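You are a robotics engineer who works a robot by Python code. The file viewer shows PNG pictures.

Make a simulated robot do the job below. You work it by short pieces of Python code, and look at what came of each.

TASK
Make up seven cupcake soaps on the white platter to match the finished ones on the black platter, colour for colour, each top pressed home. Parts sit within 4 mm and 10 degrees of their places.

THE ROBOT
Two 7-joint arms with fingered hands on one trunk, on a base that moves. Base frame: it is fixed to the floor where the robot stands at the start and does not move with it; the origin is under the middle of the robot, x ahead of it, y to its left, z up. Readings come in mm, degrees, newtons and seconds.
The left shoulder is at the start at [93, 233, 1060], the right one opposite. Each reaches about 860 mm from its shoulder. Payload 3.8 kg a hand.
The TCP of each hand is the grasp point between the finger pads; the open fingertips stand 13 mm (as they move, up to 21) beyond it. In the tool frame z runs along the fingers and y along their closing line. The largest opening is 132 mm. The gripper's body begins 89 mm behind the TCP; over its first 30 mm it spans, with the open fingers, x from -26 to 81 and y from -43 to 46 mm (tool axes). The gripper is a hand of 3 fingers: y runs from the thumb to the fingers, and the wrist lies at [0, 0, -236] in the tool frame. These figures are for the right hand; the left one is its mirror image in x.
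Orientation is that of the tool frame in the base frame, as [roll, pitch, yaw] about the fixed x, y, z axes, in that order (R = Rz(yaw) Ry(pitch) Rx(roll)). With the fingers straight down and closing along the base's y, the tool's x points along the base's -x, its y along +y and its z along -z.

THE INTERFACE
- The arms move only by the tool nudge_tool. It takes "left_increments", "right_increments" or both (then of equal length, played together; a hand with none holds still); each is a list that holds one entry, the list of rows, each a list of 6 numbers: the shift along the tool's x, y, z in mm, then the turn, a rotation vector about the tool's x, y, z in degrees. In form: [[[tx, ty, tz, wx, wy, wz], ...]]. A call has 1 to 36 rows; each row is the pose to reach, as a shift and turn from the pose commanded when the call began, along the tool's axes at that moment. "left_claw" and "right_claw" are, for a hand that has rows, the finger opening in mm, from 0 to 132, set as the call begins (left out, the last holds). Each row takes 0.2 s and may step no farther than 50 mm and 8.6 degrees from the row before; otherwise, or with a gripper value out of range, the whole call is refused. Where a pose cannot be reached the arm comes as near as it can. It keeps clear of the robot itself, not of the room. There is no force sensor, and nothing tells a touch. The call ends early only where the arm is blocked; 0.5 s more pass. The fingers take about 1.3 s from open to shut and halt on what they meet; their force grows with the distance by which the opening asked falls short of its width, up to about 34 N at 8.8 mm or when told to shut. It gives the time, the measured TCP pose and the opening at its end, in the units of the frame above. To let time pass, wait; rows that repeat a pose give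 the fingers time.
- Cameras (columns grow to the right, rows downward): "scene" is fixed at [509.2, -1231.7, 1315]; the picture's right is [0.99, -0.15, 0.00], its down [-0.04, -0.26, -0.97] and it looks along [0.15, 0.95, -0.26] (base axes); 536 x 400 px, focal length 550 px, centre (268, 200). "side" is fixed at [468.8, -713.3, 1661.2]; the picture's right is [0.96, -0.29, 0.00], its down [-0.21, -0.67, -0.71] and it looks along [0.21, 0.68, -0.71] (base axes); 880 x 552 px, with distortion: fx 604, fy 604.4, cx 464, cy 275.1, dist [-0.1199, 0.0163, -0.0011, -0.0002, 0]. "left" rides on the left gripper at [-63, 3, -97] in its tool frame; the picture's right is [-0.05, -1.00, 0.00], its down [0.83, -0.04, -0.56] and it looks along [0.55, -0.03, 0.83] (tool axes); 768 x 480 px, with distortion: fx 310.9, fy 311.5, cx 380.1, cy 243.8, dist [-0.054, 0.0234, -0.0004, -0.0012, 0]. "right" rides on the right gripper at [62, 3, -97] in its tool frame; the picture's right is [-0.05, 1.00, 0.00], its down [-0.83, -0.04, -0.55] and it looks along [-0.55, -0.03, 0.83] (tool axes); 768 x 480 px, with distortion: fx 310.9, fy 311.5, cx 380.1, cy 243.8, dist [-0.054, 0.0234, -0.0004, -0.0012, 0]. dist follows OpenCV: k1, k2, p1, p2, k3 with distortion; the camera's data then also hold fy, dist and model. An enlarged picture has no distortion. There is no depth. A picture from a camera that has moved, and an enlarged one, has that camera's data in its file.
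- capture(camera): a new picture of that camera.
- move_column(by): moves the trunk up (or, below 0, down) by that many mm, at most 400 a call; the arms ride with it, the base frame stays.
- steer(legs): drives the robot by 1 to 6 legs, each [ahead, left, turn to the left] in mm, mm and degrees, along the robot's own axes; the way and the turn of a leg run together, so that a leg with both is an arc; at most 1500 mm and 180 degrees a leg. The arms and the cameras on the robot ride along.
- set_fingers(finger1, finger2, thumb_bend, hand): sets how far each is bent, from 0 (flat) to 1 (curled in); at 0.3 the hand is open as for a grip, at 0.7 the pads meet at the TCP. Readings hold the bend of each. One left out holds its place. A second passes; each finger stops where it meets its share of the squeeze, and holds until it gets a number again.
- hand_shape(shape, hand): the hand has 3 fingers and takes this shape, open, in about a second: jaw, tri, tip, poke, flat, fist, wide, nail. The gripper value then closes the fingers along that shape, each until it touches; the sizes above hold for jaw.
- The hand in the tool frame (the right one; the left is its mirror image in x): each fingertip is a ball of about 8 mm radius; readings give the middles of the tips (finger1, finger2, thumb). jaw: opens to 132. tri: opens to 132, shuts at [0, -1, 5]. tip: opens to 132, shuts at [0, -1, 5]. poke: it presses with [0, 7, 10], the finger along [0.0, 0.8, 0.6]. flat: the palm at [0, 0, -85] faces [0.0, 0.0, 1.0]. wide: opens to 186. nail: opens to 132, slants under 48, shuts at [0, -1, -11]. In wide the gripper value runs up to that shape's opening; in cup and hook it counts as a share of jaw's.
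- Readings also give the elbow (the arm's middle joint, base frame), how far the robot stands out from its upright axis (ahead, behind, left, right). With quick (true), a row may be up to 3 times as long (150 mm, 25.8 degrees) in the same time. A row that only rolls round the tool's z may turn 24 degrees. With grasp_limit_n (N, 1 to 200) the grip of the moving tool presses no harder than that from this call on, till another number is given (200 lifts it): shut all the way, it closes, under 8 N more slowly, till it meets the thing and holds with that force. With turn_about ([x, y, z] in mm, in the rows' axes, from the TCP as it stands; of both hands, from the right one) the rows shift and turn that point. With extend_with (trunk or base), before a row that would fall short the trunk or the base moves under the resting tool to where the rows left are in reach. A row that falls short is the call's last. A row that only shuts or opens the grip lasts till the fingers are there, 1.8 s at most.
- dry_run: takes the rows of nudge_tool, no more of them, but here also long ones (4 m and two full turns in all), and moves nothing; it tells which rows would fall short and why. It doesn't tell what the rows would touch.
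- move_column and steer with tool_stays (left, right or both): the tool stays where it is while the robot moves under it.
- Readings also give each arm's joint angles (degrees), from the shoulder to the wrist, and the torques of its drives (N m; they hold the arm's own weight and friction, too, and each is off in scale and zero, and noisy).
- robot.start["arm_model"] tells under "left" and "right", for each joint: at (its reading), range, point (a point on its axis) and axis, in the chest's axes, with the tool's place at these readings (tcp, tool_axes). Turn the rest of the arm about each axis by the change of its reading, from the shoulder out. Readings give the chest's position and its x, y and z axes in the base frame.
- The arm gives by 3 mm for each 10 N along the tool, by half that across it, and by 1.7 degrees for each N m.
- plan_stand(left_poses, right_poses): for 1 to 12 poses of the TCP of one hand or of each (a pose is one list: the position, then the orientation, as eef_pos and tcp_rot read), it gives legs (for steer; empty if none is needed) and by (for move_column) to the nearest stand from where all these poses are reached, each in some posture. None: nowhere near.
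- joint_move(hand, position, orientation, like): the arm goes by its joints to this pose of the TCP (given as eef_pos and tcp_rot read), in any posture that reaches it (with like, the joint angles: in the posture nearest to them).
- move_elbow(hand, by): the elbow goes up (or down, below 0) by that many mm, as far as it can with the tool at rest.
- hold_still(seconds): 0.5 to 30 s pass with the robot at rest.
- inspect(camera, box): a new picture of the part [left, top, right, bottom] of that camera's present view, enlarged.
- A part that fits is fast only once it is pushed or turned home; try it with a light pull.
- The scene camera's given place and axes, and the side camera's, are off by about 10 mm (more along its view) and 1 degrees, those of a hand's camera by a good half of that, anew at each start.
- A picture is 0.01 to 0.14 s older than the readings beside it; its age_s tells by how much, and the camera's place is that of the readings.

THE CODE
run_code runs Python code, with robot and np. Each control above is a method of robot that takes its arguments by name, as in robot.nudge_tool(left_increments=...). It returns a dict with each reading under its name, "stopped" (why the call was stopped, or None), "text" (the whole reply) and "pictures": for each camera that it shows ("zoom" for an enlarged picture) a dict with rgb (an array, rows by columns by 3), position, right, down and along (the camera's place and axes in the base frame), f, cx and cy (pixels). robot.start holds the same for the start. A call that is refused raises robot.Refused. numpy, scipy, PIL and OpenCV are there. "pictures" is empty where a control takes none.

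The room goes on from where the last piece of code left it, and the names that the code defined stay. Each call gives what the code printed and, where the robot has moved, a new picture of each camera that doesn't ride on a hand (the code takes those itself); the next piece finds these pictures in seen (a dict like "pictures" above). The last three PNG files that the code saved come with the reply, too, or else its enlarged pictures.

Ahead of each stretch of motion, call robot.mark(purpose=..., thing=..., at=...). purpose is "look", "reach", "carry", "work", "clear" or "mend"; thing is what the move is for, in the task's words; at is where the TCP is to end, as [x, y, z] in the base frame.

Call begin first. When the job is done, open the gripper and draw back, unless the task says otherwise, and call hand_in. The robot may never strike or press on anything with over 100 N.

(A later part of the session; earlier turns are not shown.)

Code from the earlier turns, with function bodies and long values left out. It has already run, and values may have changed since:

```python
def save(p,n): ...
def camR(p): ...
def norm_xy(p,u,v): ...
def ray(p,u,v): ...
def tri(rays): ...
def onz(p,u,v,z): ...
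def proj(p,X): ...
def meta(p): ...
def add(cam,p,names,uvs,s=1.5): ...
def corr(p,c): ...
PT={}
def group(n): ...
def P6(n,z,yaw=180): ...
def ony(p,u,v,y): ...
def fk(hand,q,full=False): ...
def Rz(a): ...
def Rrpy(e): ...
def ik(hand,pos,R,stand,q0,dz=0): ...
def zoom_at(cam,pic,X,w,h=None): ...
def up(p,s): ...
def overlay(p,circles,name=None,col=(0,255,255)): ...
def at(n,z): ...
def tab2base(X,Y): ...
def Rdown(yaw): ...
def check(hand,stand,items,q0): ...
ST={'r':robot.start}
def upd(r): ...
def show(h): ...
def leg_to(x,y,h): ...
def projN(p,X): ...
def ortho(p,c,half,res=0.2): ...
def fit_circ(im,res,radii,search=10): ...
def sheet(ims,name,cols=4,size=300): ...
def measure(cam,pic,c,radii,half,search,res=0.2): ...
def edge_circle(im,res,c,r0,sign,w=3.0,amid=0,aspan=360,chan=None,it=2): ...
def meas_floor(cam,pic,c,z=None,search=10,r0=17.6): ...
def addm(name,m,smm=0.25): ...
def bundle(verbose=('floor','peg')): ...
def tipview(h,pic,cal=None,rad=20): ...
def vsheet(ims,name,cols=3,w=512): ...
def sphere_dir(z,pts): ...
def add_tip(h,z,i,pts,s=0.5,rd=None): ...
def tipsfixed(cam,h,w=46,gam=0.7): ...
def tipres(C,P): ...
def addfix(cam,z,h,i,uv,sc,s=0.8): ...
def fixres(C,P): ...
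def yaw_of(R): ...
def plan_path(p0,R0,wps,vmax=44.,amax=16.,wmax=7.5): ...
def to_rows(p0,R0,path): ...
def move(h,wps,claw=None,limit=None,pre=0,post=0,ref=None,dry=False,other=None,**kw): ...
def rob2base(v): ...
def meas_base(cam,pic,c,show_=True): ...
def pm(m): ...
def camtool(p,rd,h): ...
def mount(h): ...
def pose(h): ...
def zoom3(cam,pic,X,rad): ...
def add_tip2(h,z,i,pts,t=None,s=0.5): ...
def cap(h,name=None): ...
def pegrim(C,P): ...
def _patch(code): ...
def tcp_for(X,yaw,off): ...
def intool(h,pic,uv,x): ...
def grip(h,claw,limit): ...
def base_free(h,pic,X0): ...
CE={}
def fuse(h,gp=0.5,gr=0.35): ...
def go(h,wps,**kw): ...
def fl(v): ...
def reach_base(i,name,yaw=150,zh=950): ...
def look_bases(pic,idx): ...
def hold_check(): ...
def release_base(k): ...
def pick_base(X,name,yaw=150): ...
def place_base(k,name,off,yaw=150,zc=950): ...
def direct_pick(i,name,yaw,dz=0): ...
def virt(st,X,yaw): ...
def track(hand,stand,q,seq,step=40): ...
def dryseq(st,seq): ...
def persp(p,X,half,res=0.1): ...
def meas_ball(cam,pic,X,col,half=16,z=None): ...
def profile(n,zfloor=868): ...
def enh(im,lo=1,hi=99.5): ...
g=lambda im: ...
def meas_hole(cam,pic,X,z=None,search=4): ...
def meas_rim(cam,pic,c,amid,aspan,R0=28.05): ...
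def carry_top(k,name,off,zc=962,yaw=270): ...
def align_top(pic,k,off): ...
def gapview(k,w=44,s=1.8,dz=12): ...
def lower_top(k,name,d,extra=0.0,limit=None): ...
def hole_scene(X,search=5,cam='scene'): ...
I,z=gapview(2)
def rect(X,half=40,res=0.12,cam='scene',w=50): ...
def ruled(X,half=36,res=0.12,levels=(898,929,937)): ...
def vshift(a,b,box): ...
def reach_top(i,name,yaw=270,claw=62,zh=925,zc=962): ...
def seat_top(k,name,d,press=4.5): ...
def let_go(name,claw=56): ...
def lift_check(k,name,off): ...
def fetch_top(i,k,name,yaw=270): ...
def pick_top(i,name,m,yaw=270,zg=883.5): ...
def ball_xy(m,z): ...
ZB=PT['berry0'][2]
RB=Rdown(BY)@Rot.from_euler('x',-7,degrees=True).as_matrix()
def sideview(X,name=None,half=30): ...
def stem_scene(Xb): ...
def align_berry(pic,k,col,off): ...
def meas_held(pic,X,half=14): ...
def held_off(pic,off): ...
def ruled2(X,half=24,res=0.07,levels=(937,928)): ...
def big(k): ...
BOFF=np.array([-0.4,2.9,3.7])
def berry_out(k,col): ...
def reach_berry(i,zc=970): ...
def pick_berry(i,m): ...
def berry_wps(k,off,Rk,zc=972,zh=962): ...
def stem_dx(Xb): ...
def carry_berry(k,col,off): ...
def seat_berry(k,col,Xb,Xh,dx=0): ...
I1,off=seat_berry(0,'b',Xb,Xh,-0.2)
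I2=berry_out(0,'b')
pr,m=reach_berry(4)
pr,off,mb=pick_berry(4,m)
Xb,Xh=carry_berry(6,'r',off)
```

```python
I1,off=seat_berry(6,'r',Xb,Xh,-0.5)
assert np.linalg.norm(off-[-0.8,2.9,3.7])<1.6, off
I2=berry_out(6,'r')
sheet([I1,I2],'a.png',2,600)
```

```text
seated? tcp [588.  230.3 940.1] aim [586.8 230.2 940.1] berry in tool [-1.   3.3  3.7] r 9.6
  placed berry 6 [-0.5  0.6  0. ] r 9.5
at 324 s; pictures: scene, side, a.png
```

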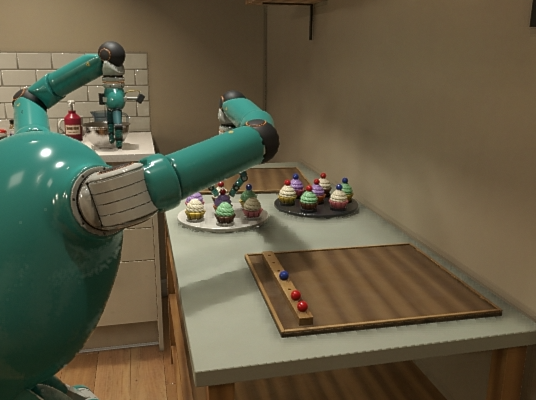

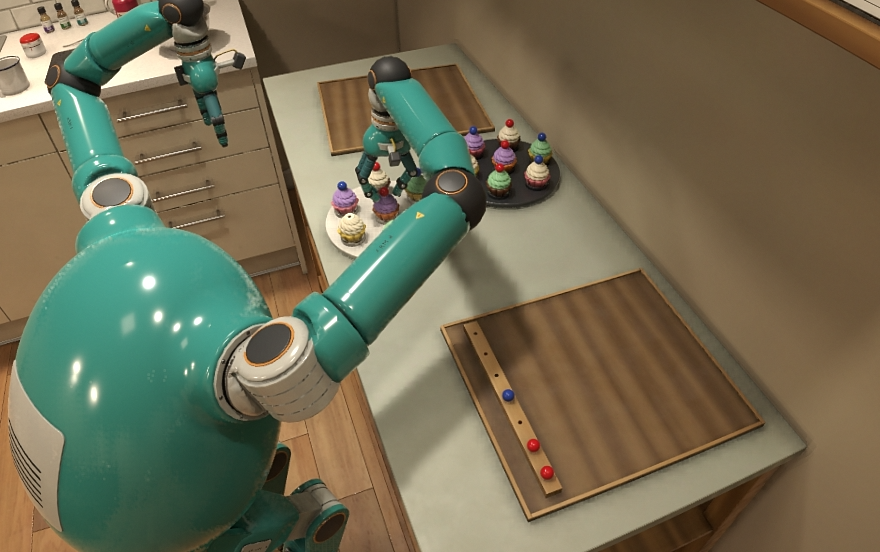

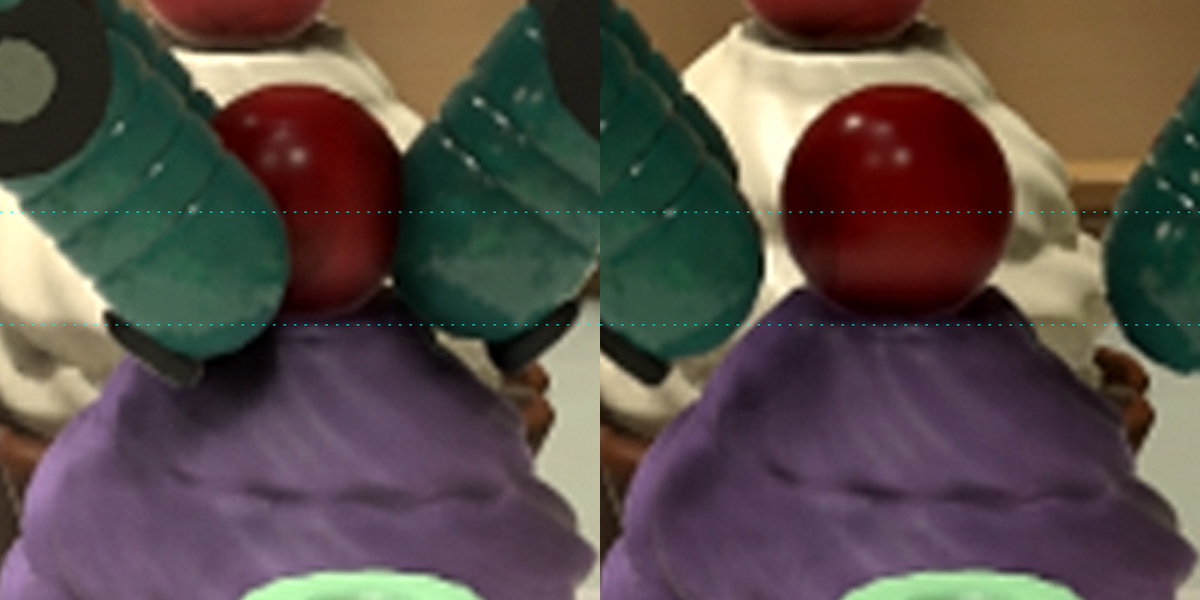

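```python
for i in (5,3,6):
    p0=CE['right'][0]; X=at('berry%d'%i,922)-RB@BOFF; zc=970
    print('berry',i,X)
    go('right',[dict(p=[p0[0],p0[1],zc],R=RB,v=16,r=10),dict(p=[p0[0]+(X[0]-p0[0])*.5,60,zc],r=80),dict(p=[X[0],X[1],950],r=22),dict(p=X-[0,0,32],v=30)],dry=True)
print(ST['r'].get('right_joints'), [ (j['range']) for j in robot.start['arm_model']['right']['joints']] if 'joints' in robot.start['arm_model']['right'] else robot.start['arm_model']['right'])
```

```text
berry 5 [ 681.8 -340.5  925.3]
19 rows; every row is in reach
right fingertips at the last pose, as now bent (base frame): [[660.0, -353.0, 892.0], [659.0, -329.0, 891.0], [705.0, -340.0, 887.0]]
berry 3 [ 675.4 -250.5  925.3]
17 rows; every row is in reach
right fingertips at the last pose, as now bent (base frame): [[654.0, -263.0, 892.0], [653.0, -239.0, 891.0], [698.0, -250.0, 887.0]]
berry 6 [ 685.1 -385.3  925.3]
20 rows; every row is in reach
right fingertips at the last pose, as now bent (base frame): [[664.0, -398.0, 892.0], [663.0, -374.0, 891.0], [708.0, -385.0, 887.0]]
None {'at': [29.46, 146.68, 42.62, 101.18, -26.57, 102.58, 140.48], 'range': [[-66.0, 170.0], [-23.0, 147.0], [-147.0, 147.0], [2.0, 144.0], [-164.0, 164.0], [-115.0, 115.0], [-172.0, 172.0]], 'point': [[20.0, -173.9, 0.0], [30.0, -242.1, 2.5], [-0.2, -297.6, 75.7], [-59.5, -407.8, 265.9], [-24.7, -349.1, 338.7], [63.7, -197.0, 438.7], [90.5, -196.9, 390.6]], 'axis': [[0.0, -0.9553, 0.2955], [-0.8707, -0.1454, -0.4699], [-0.3128, -0.5737, 0.757], [-0.8689, 0.4947, 0.0159], [0.437, 0.7516, 0.4941], [-0.6732, 0.6376, -0.3745], [0.4871, 0.0012, -0.8734]], 'slides': [False, False, False, False, False, False, False], 'tcp': [178.8, -196.7, 232.2], 'tool_axes': [[-0.8734, 0.0017, -0.487], [0.0009, 1.0, 0.0019], [0.4871, 0.0012,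 -0.8734]]}
at 324 s; pictures: scene, side
```

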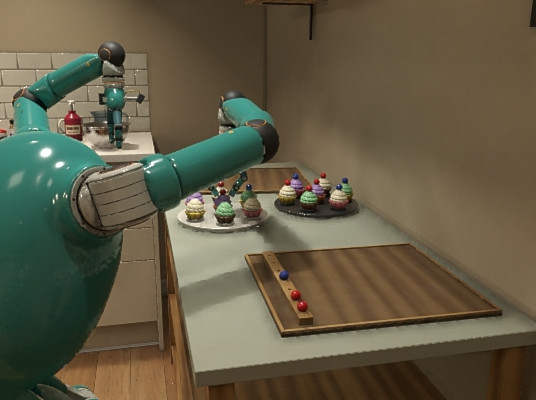

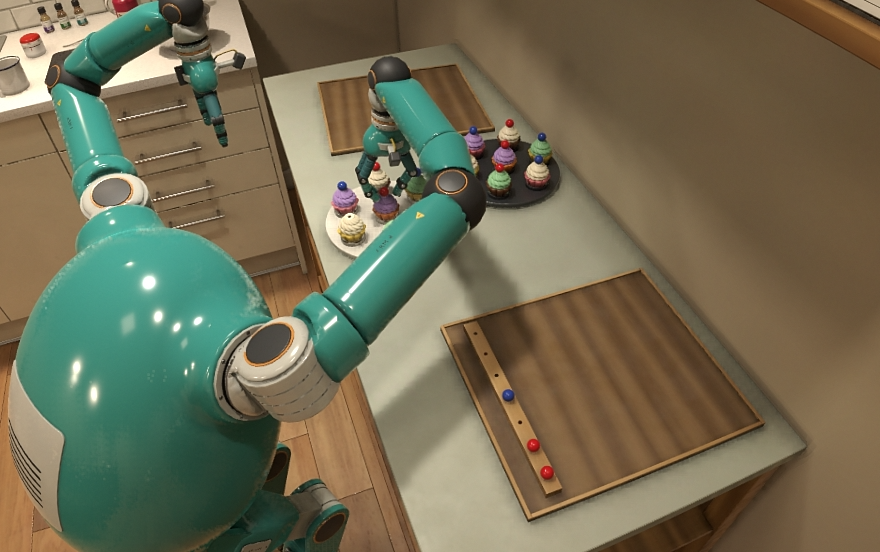

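```python
pr,m=reach_berry(5)
assert np.linalg.norm((ball_xy(m,ZB)-PT['berry5'])[:2])<6
pr,off,mb=pick_berry(5,m)
assert 9<ST['r']['right_opening']<16 and np.linalg.norm(off-BOFF)<2, off
Xb,Xh=carry_berry(5,'r',off)
```

```text
t 328.1 at [ 682.3 -341.7  926.9] err [ 0.5 -1.2  1.6] rpy [172.9, 0.0, -88.0] open 28.2
  berry - map [0.3 0.5 0. ] r 9.40 q 182
  t 331.9 at [ 683.2 -339.3  892.4] err [ 1.4  0.1 -0.7] rpy [172.9, 0.0, -88.0] open 28.2
  before closing: in tool [1.4 3.5 2.5] r 9.50
  held: open 14.0 [[11.4, 14.8, 5.4], [-12.3, 15.1, 4.4], [0.3, -12.6, 3.6]] in tool [-0.8  4.1  3.7] r 9.50 z 893.6362597807106
  t 337.7 at [511.7 185.3 964.1] err [-1.  -0.3 -1.1] rpy [172.9, -0.1, -88.0] open 9.9
  berry in tool [-1.3  4.2  3.7] r 9.00 q 96 | hole - map [-0.9  0.6  0. ] q 500 | hole - berry [  0.3   0.4 -33.3]
at 338 s; pictures: scene, side, a.png, b.png, c.png
```

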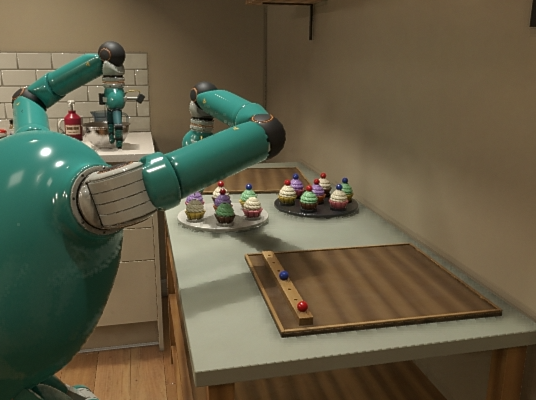

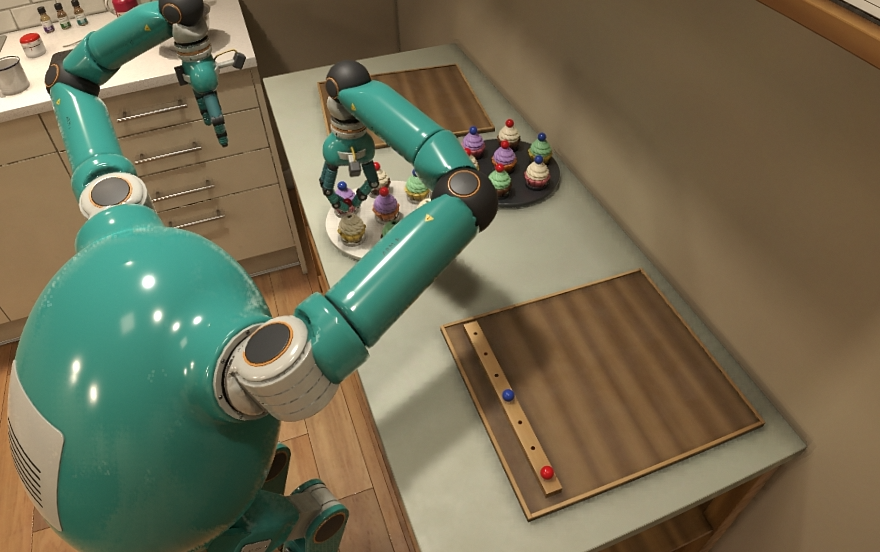

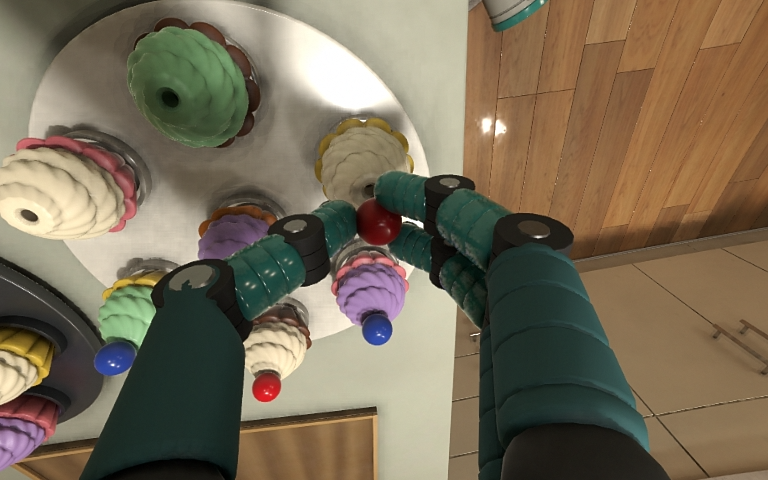

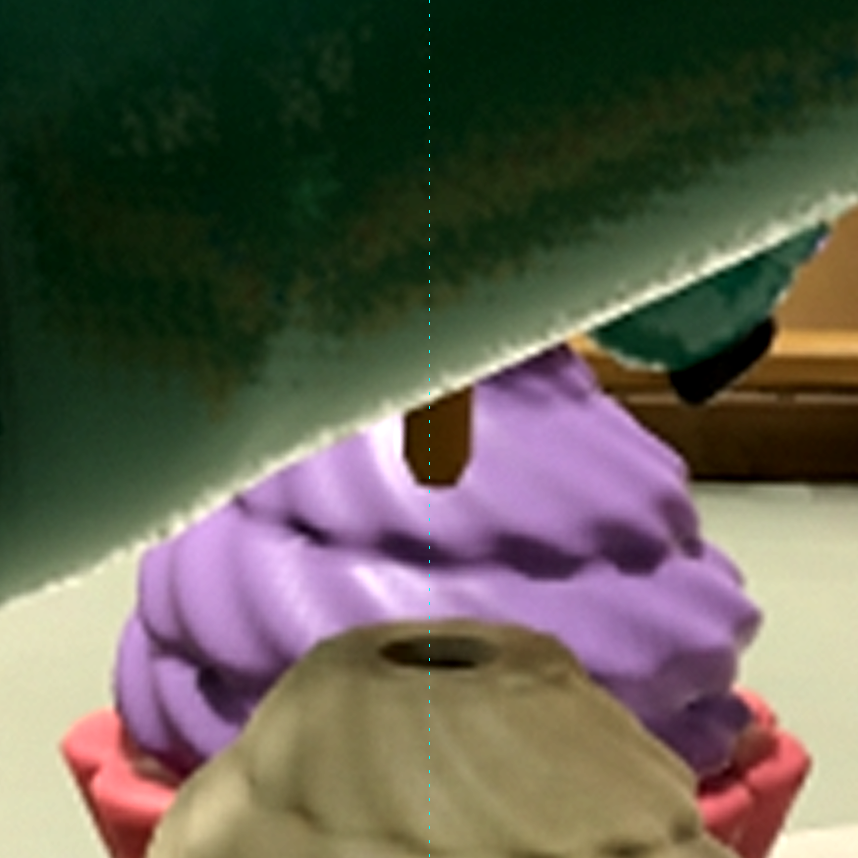

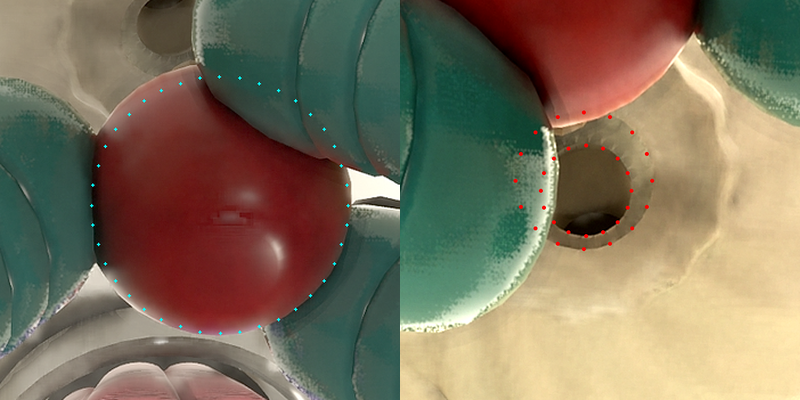

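```python
Xb=Xb+np.array([0,-0.35,0])
I1,off=seat_berry(5,'r',Xb,Xh,-0.1)
sheet([I1],'a.png',1,600)
assert np.linalg.norm(off-[-0.9,4.0,3.7])<1.6, off
I2=berry_out(5,'r')
sheet([I1,I2],'a.png',2,600); save(cap('right'),'b.png')
```

```text
seated? tcp [512.9 186.9 940.8] aim [512.4 186.3 939.9] berry in tool [-0.8  4.2  3.7] r 9.5
  placed berry 5 [0.4 1.2 0. ] r 9.6
at 341 s; pictures: scene, side, a.png, b.png
```

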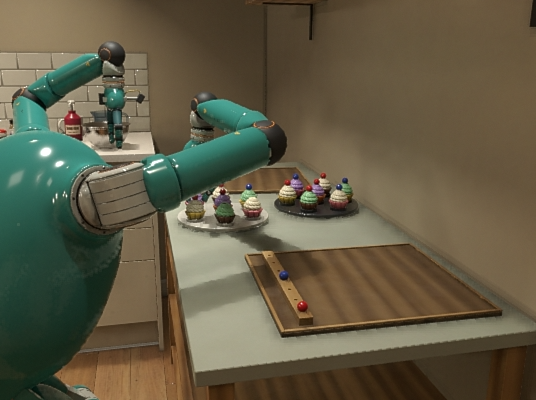

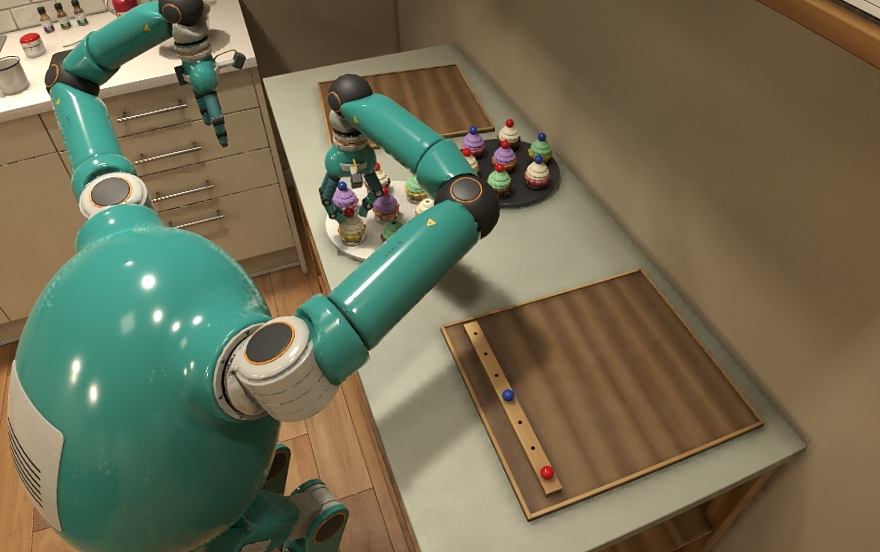

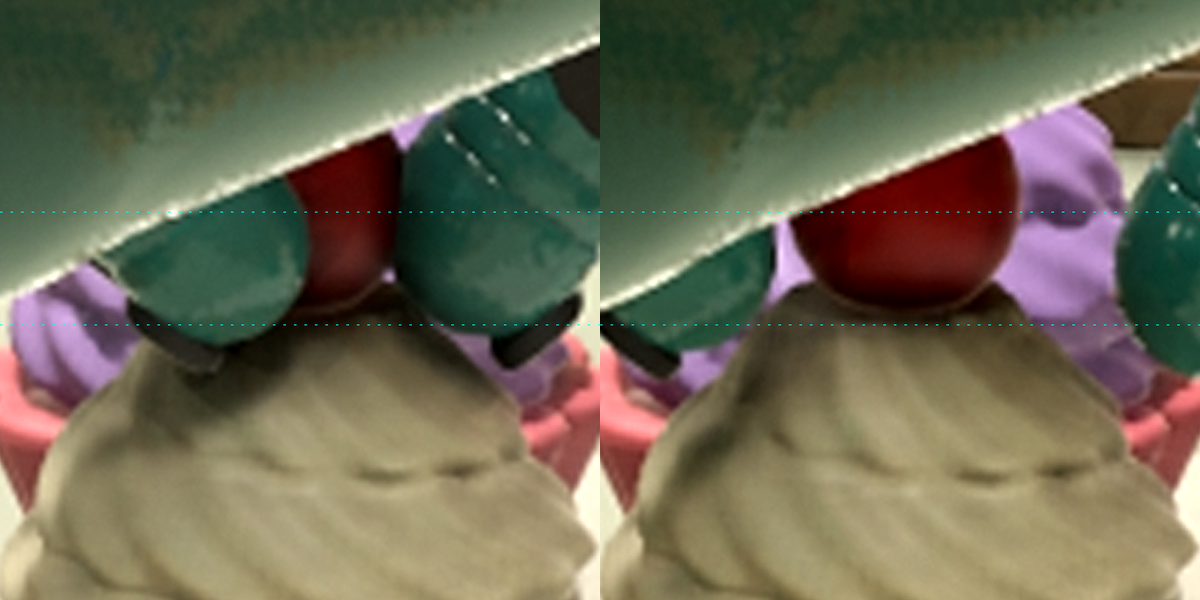

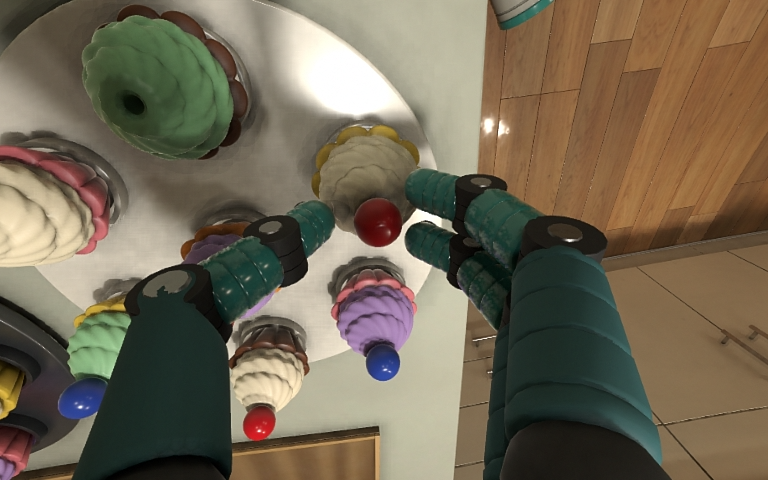

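```python
pr,m=reach_berry(3)
assert np.linalg.norm((ball_xy(m,ZB)-PT['berry3'])[:2])<6
pr,off,mb=pick_berry(3,m)
assert 9<ST['r']['right_opening']<16 and np.linalg.norm(off-BOFF)<2, off
Xb,Xh=carry_berry(3,'b',off)
```

```text
t 344.5 at [ 675.  -250.   925.4] err [-0.4  0.5  0.1] rpy [172.8, 0.0, -87.8] open 26.9
  berry - map [ 0.7  0.  -0. ] r 9.40 q 184
  t 348.0 at [ 677.2 -250.7  893.5] err [0.8 0.1 0. ] rpy [172.9, 0.1, -88.0] open 26.9
  before closing: in tool [0.3 4.2 3.7] r 9.50
  held: open 12.9 [[11.5, 13.7, 5.5], [-12.2, 14.3, 5.7], [0.0, -12.9, 2.8]] in tool [-0.6  3.7  3.7] r 9.50 z 894.1938355244471
  t 353.1 at [665.9 186.4 964.1] err [ 1.1 -0.5 -1.2] rpy [172.9, 0.0, -88.0] open 11.5
  berry in tool [-1.3  2.7  3.7] r 9.40 q 85 | hole - map [0.2 0.7 0. ] q 526 | hole - berry [ -1.9   0.5 -33.1]
at 353 s; pictures: scene, side, a.png, b.png, c.png
```

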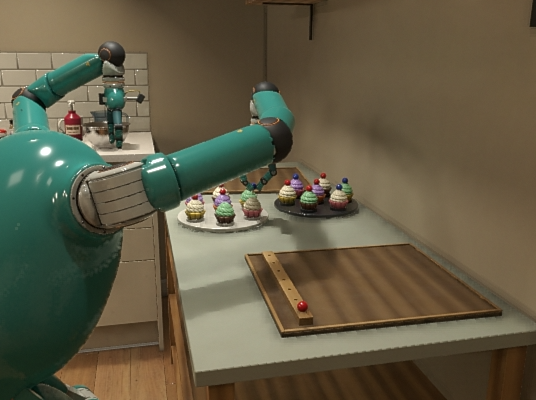

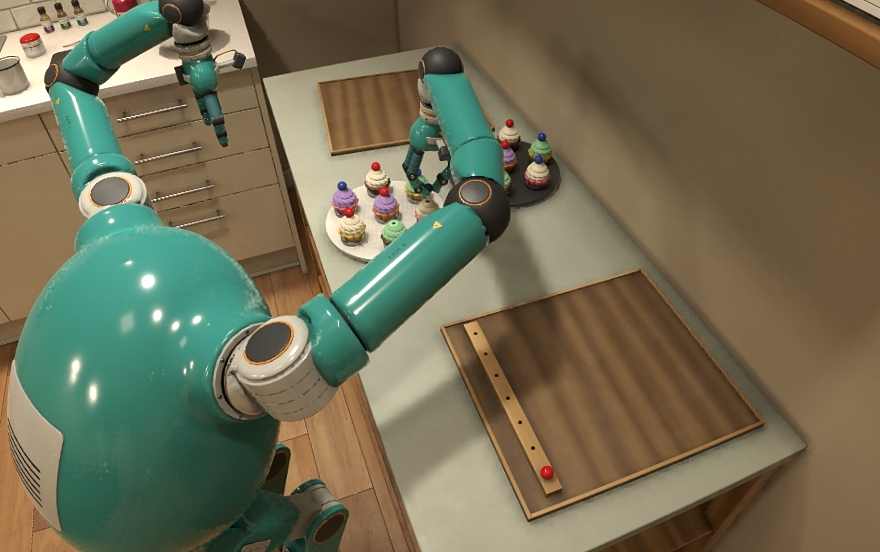

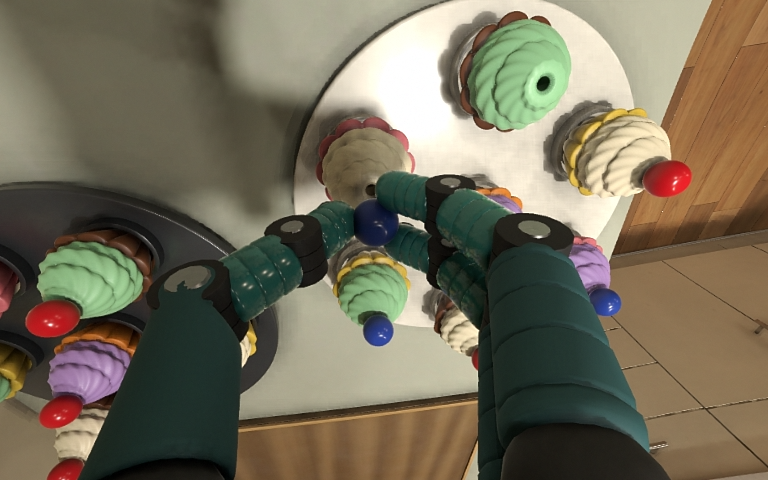

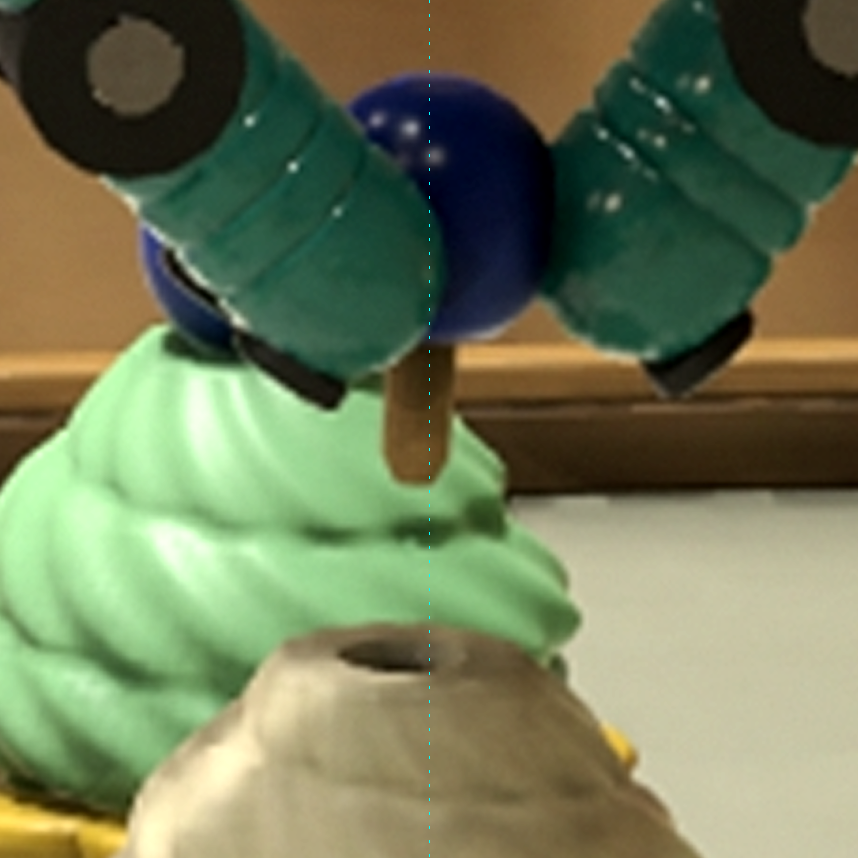

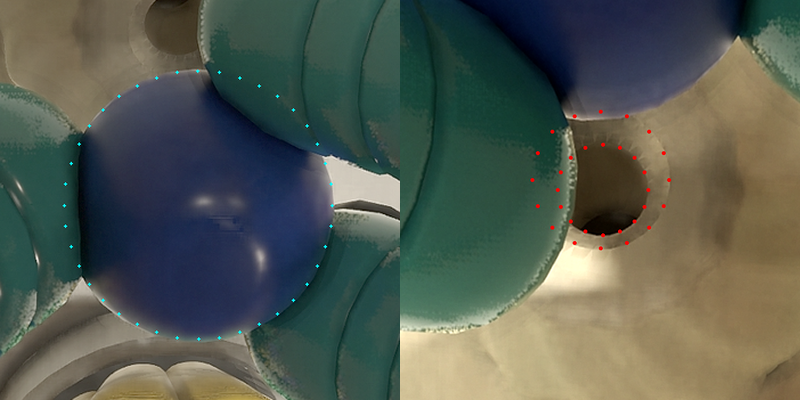

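```python
I1,off=seat_berry(3,'b',Xb,Xh,0.4)
sheet([I1],'a.png',1,600)
assert np.linalg.norm(off-[-1.1,2.9,3.7])<1.6, off
I2=berry_out(3,'b')
sheet([I1,I2],'a.png',2,600); save(cap('right'),'b.png')
```

```text
seated? tcp [663.4 187.8 942. ] aim [663.9 187.1 940.1] berry in tool [-1.3  2.7  3.7] r 9.5
  placed berry 3 [-0.1  1.2  0. ] r 9.6
at 356 s; pictures: scene, side, a.png, b.png
```

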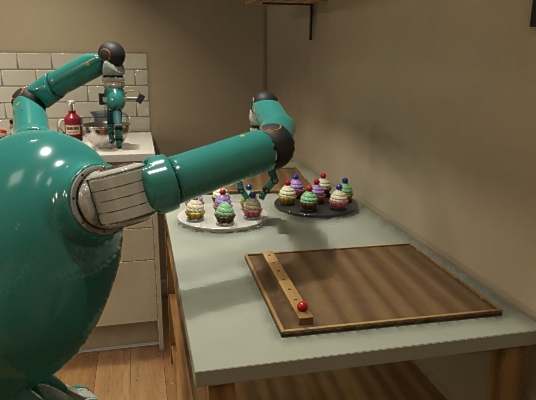

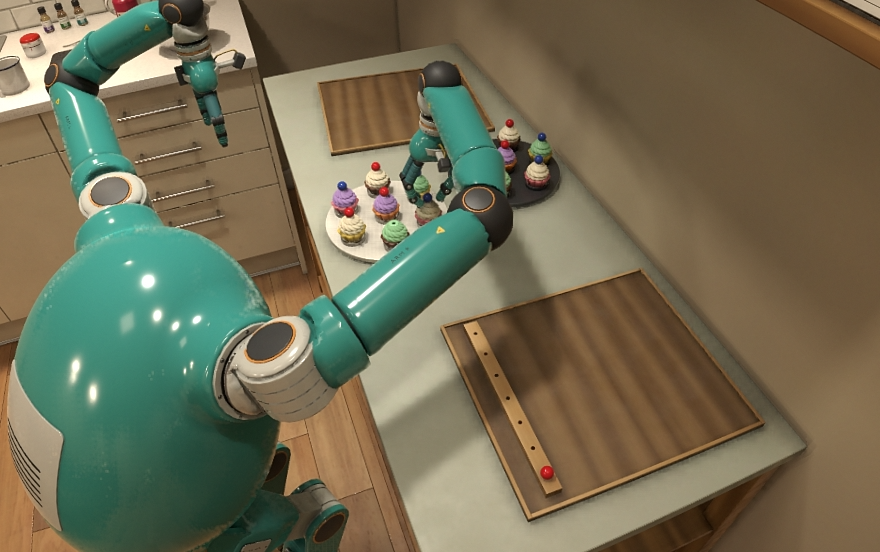

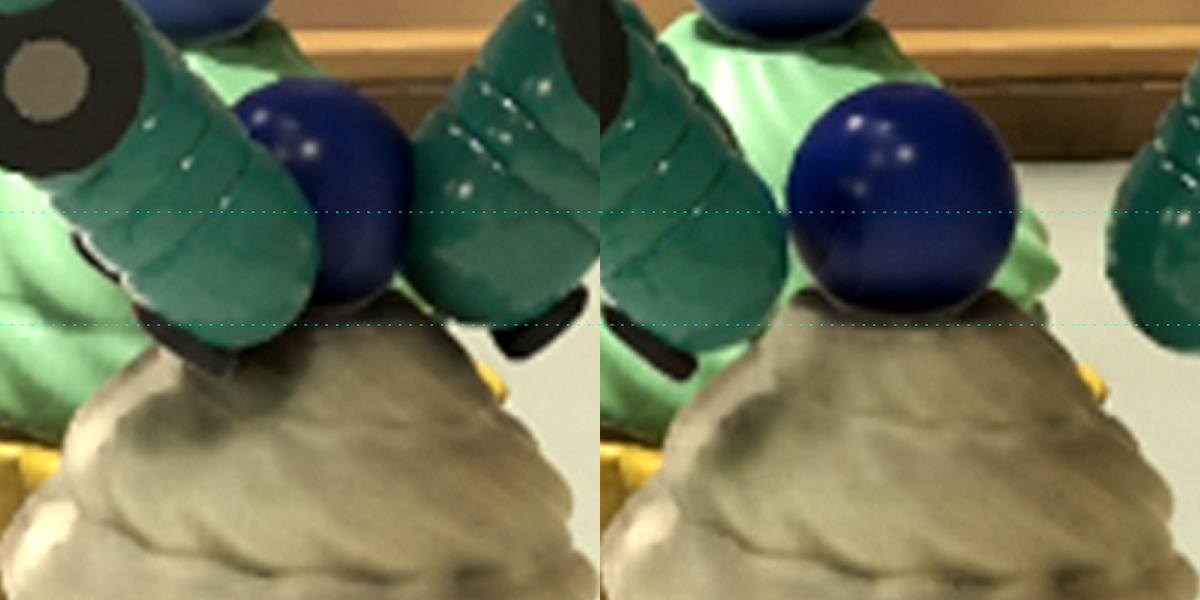

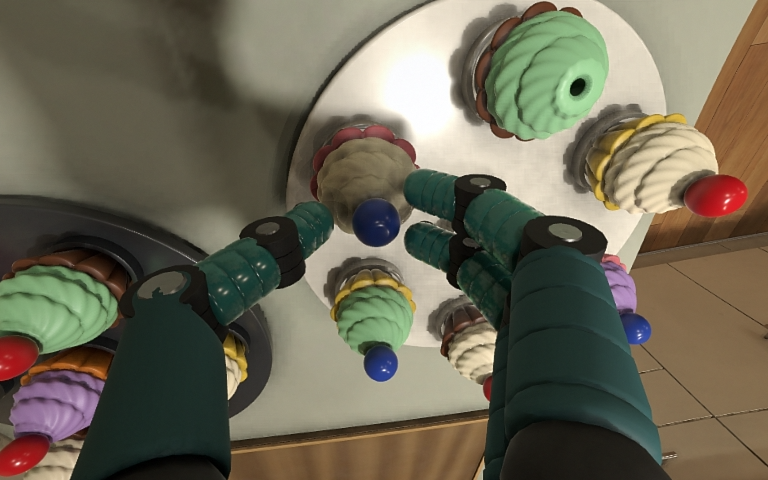

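```python
pr,m=reach_berry(6)
assert np.linalg.norm((ball_xy(m,ZB)-PT['berry6'])[:2])<6
pr,off,mb=pick_berry(6,m)
assert 9<ST['r']['right_opening']<16 and np.linalg.norm(off-BOFF)<2, off
Xb,Xh=carry_berry(4,'r',off)
```

```text
t 360.2 at [ 683.6 -385.1  926.5] err [-1.5  0.2  1.2] rpy [173.1, -0.2, -87.9] open 27.0
  berry - map [0.1 0.7 0. ] r 9.40 q 180
  t 363.9 at [ 686.8 -384.1  894.6] err [0.8 0.6 1.4] rpy [173.2, -0.3, -87.8] open 27.0
  before closing: in tool [0.1 3.8 4.7] r 9.50
  held: open 14.9 [[12.2, 13.5, 4.6], [-12.1, 14.8, 4.7], [0.3, -13.7, 1.7]] in tool [-0.7  3.9  3.7] r 9.50 z 894.3146706437708
  t 369.3 at [590.3 144.5 965.5] err [1.5 2.3 0.3] rpy [173.2, -0.3, -87.9] open 12.9
  berry in tool [-1.1  2.9  3.7] r 9.50 q 102 | hole - map [0.2 1.  0. ] q 656 | hole - berry [ -2.2  -1.7 -34.6]
at 369 s; pictures: scene, side, a.png, b.png, c.png
```

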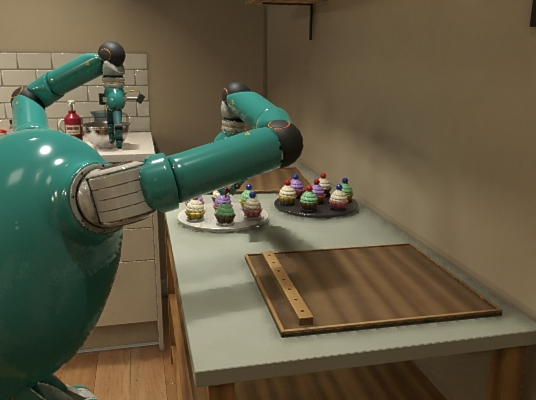

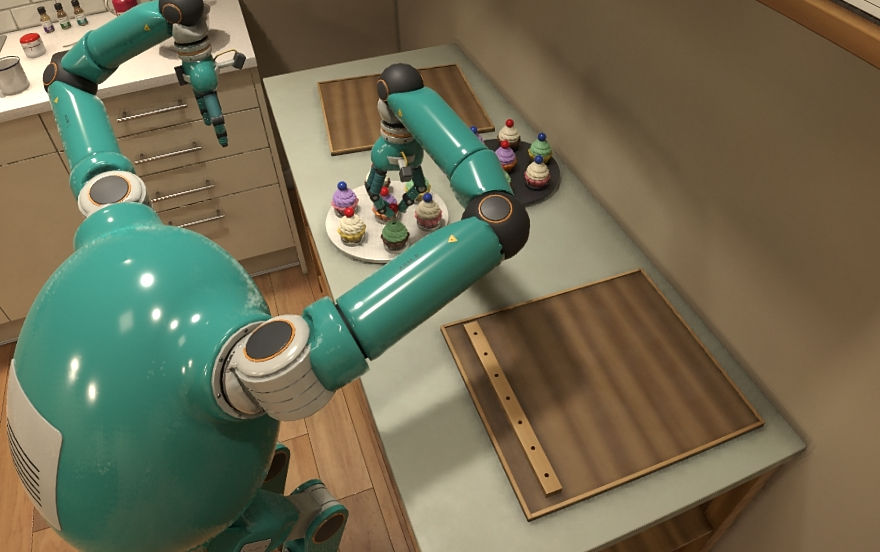

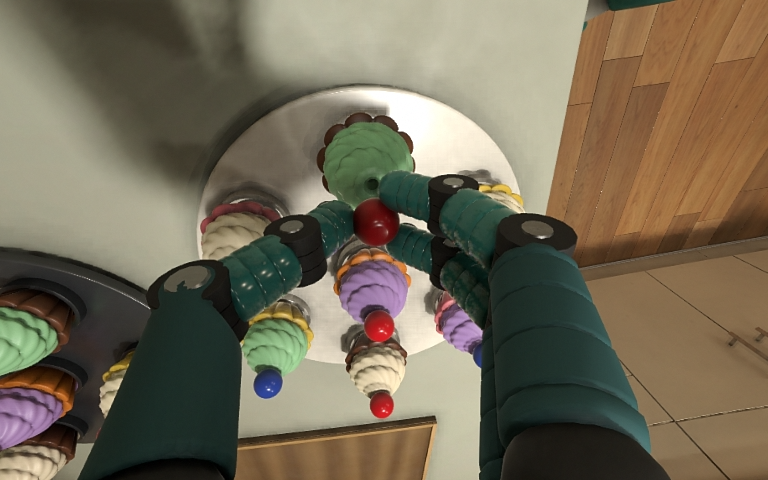

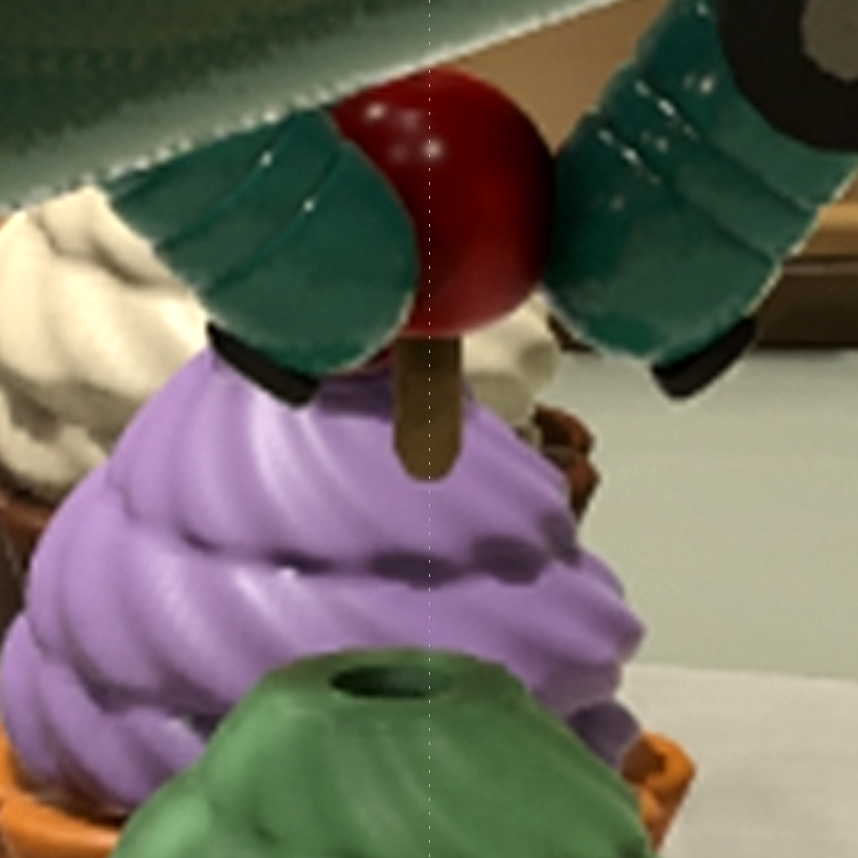

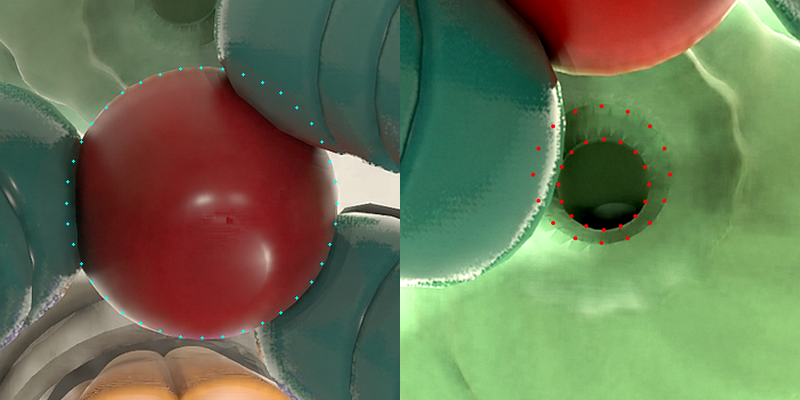

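```python
I1,off=seat_berry(4,'r',Xb,Xh,-0.2)
sheet([I1],'a.png',1,600)
assert np.linalg.norm(off-[-1.1,2.9,3.7])<1.6, off
I2=berry_out(4,'r')
sheet([I1,I2],'a.png',2,600); save(cap('right'),'b.png')
```

```text
seated? tcp [587.4 141.3 940.5] aim [587.2 141.6 940.1] berry in tool [-1.3  3.1  3.7] r 9.6
  placed berry 4 [-0.4  0.4  0. ] r 9.6
at 372 s; pictures: scene, side, a.png, b.png
```

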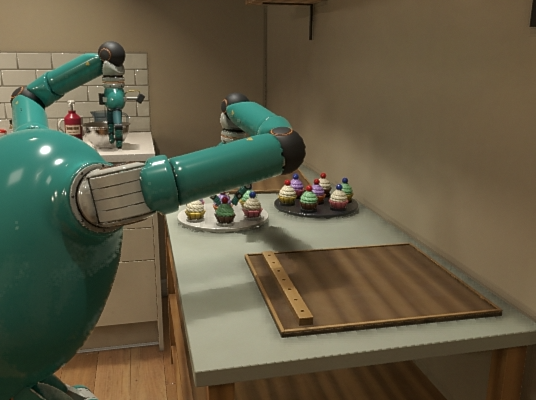

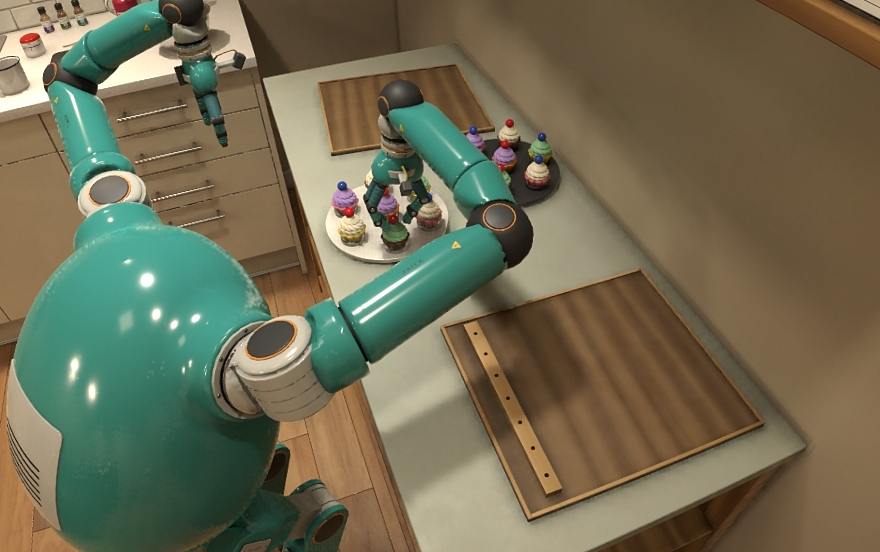

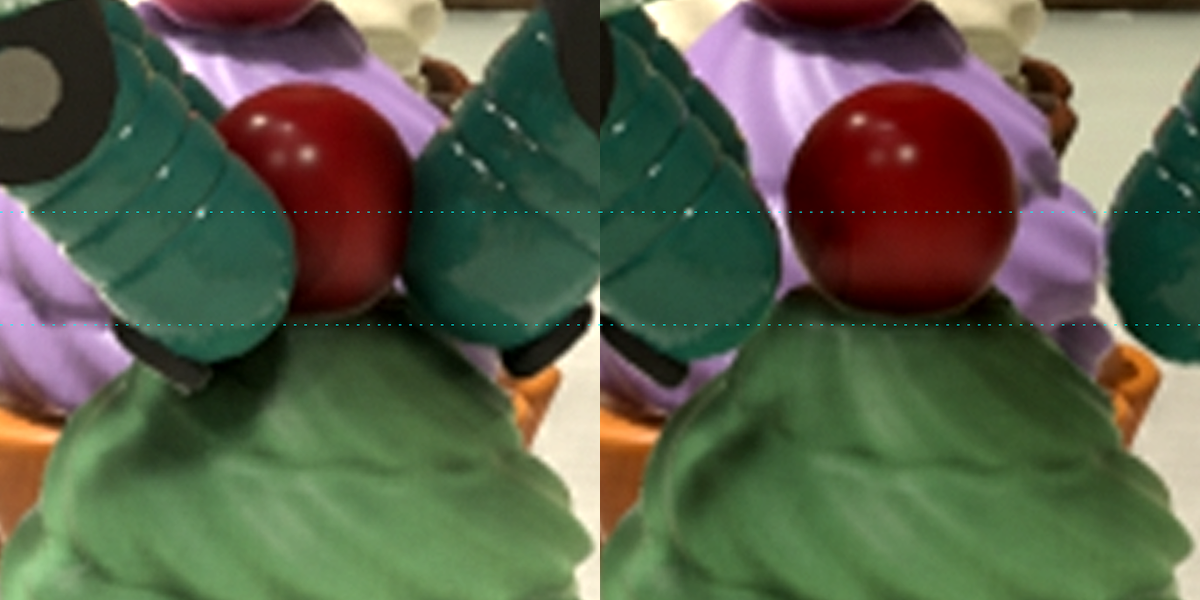

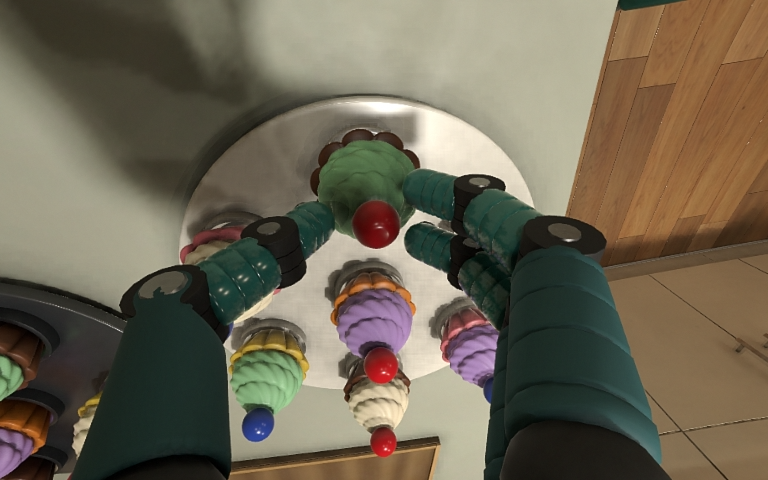

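```python
p0,R0=CE['right']
T=[640,-60,1050]
wps=[dict(p=[p0[0],p0[1],990],R=R0,v=16,r=20),dict(p=T,yaw=-88,v=35)]
go('right',wps,dry=True)
robot.mark(purpose='clear',thing='cupcake soaps on the white platter',at=[float(v) for v in T])
pic=go('right',wps,claw=70,limit=200)
save(pic,'a.png')
z=robot.inspect(camera='side',box=[310,105,580,275]); save(z['pictures']['zoom'],'b.png')
z=robot.inspect(camera='scene',box=[170,160,370,240]); save(z['pictures']['zoom'],'c.png')
```

```text
Traceback (most recent call last):
  File "code105", line 4, in <module>
    go('right',wps,dry=True)
    ~~^^^^^^^^^^^^^^^^^^^^^^
  File "code31", line 10, in go
    r=move(h,wps,ref=CE[h],**kw)
  File "code18", line 60, in move
    if dry: print(len(path),'rows;',robot.dry_run(**a)['text']); return
                                    ~~~~~~~~~~~~~^^^^^
Refused: the rows must be a list of 1 to 36 entries
at 372 s; pictures: none, as the robot has not moved
```

```python
p0,R0=CE['right']
T=[640,-60,1050]
wps=[dict(p=[p0[0],p0[1],990],R=R0,v=16,r=20),dict(p=T,R=R0,v=35)]
path=plan_path(p0,R0,wps); assert len(path)<16
txt=robot.dry_run(right_increments=[to_rows(p0,R0,path)])['text']; print(txt); assert 'every row is in reach' in txt
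robot.mark(purpose='clear',thing='cupcake soaps on the white platter',at=[float(v) for v in T])
pic=go('right',wps,claw=70,limit=200)
save(pic,'a.png')
z=robot.inspect(camera='side',box=[310,105,580,275]); save(z['pictures']['zoom'],'b.png')
z=robot.inspect(camera='scene',box=[170,160,370,240]); save(z['pictures']['zoom'],'c.png')
```

```text
Traceback (most recent call last):
  File "code107", line 4, in <module>
    path=plan_path(p0,R0,wps); assert len(path)<16
                                      ^^^^^^^^^^^^
AssertionError
at 372 s; pictures: none, as the robot has not moved
```

```python
print(p0,R0,len(path)); print(np.array([p for p,R in path]))
```

```text
[587.2 141.6 940.1] [[ 0.  -1.  -0.1]
 [-1.  -0.  -0. ]
 [ 0.   0.1 -1. ]] 39
[[ 587.2  141.6  946. ]
 [ 587.2  141.6  952.9]
 [ 587.2  141.6  959.8]
 [ 587.2  141.6  966.7]
 [ 587.2  141.5  973.5]
 [ 587.5  140.4  979.5]
 [ 588.1  138.1  984.6]
 [ 588.9  134.8  988.9]
 [ 590.1  130.4  992.4]
 [ 591.6  124.8  995. ]
 [ 593.2  118.5  996.9]
 [ 594.9  112.   998.8]
 [ 596.6  105.6 1000.7]
 [ 598.3   99.2 1002.6]
 [ 599.9   92.8 1004.5]
 [ 601.6   86.4 1006.4]
 [ 603.3   80.  1008.3]
 [ 605.    73.6 1010.2]
 [ 606.7   67.2 1012.1]
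 [ 608.3   60.8 1014.1]
 [ 610.    54.4 1016. ]
 [ 611.7   48.  1017.9]
 [ 613.4   41.6 1019.8]
 [ 615.1   35.2 1021.7]
 [ 616.7   28.8 1023.6]
 [ 618.4   22.4 1025.5]
 [ 620.1   16.  1027.4]
 [ 621.8    9.5 1029.3]
 [ 623.5    3.1 1031.2]
 [ 625.1   -3.3 1033.1]
 [ 626.8   -9.7 1035. ]
 [ 628.5  -16.1 1036.9]
 [ 630.2  -22.5 1038.8]
 [ 631.8  -28.9 1040.7]
 [ 633.5  -35.3 1042.7]
 [ 635.2  -41.7 1044.6]
 [ 636.9  -48.1 1046.5]
 [ 638.6  -54.5 1048.4]
 [ 640.   -60.  1050. ]]
at 372 s; pictures: none, as the robot has not moved
```

```python
wps=[dict(p=[p0[0],p0[1],990],R=R0,v=16.,r=20),dict(p=T,R=R0,v=35.)]
path=plan_path(p0,R0,wps); print(len(path)); assert len(path)<16
txt=robot.dry_run(right_increments=[to_rows(p0,R0,path)])['text']; print(txt); assert 'every row is in reach' in txt
robot.mark(purpose='clear',thing='cupcake soaps on the white platter',at=[float(v) for v in T])
pic=go('right',wps,claw=70,limit=200)
save(pic,'a.png')
z=robot.inspect(camera='side',box=[310,105,580,275]); save(z['pictures']['zoom'],'b.png')
z=robot.inspect(camera='scene',box=[170,160,370,240]); save(z['pictures']['zoom'],'c.png')
```

```text
11
every row is in reach
right fingertips at the last pose, as now bent (base frame): [[618.0, -74.0, 1047.0], [617.0, -50.0, 1047.0], [661.0, -60.0, 1044.0]]
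  t 374.8 at [ 639.1  -61.1 1050.9] err [-0.9 -1.1  0.9] rpy [173.2, -0.1, -87.9] open 68.5
at 375 s; pictures: scene, side, a.png, b.png, c.png
```

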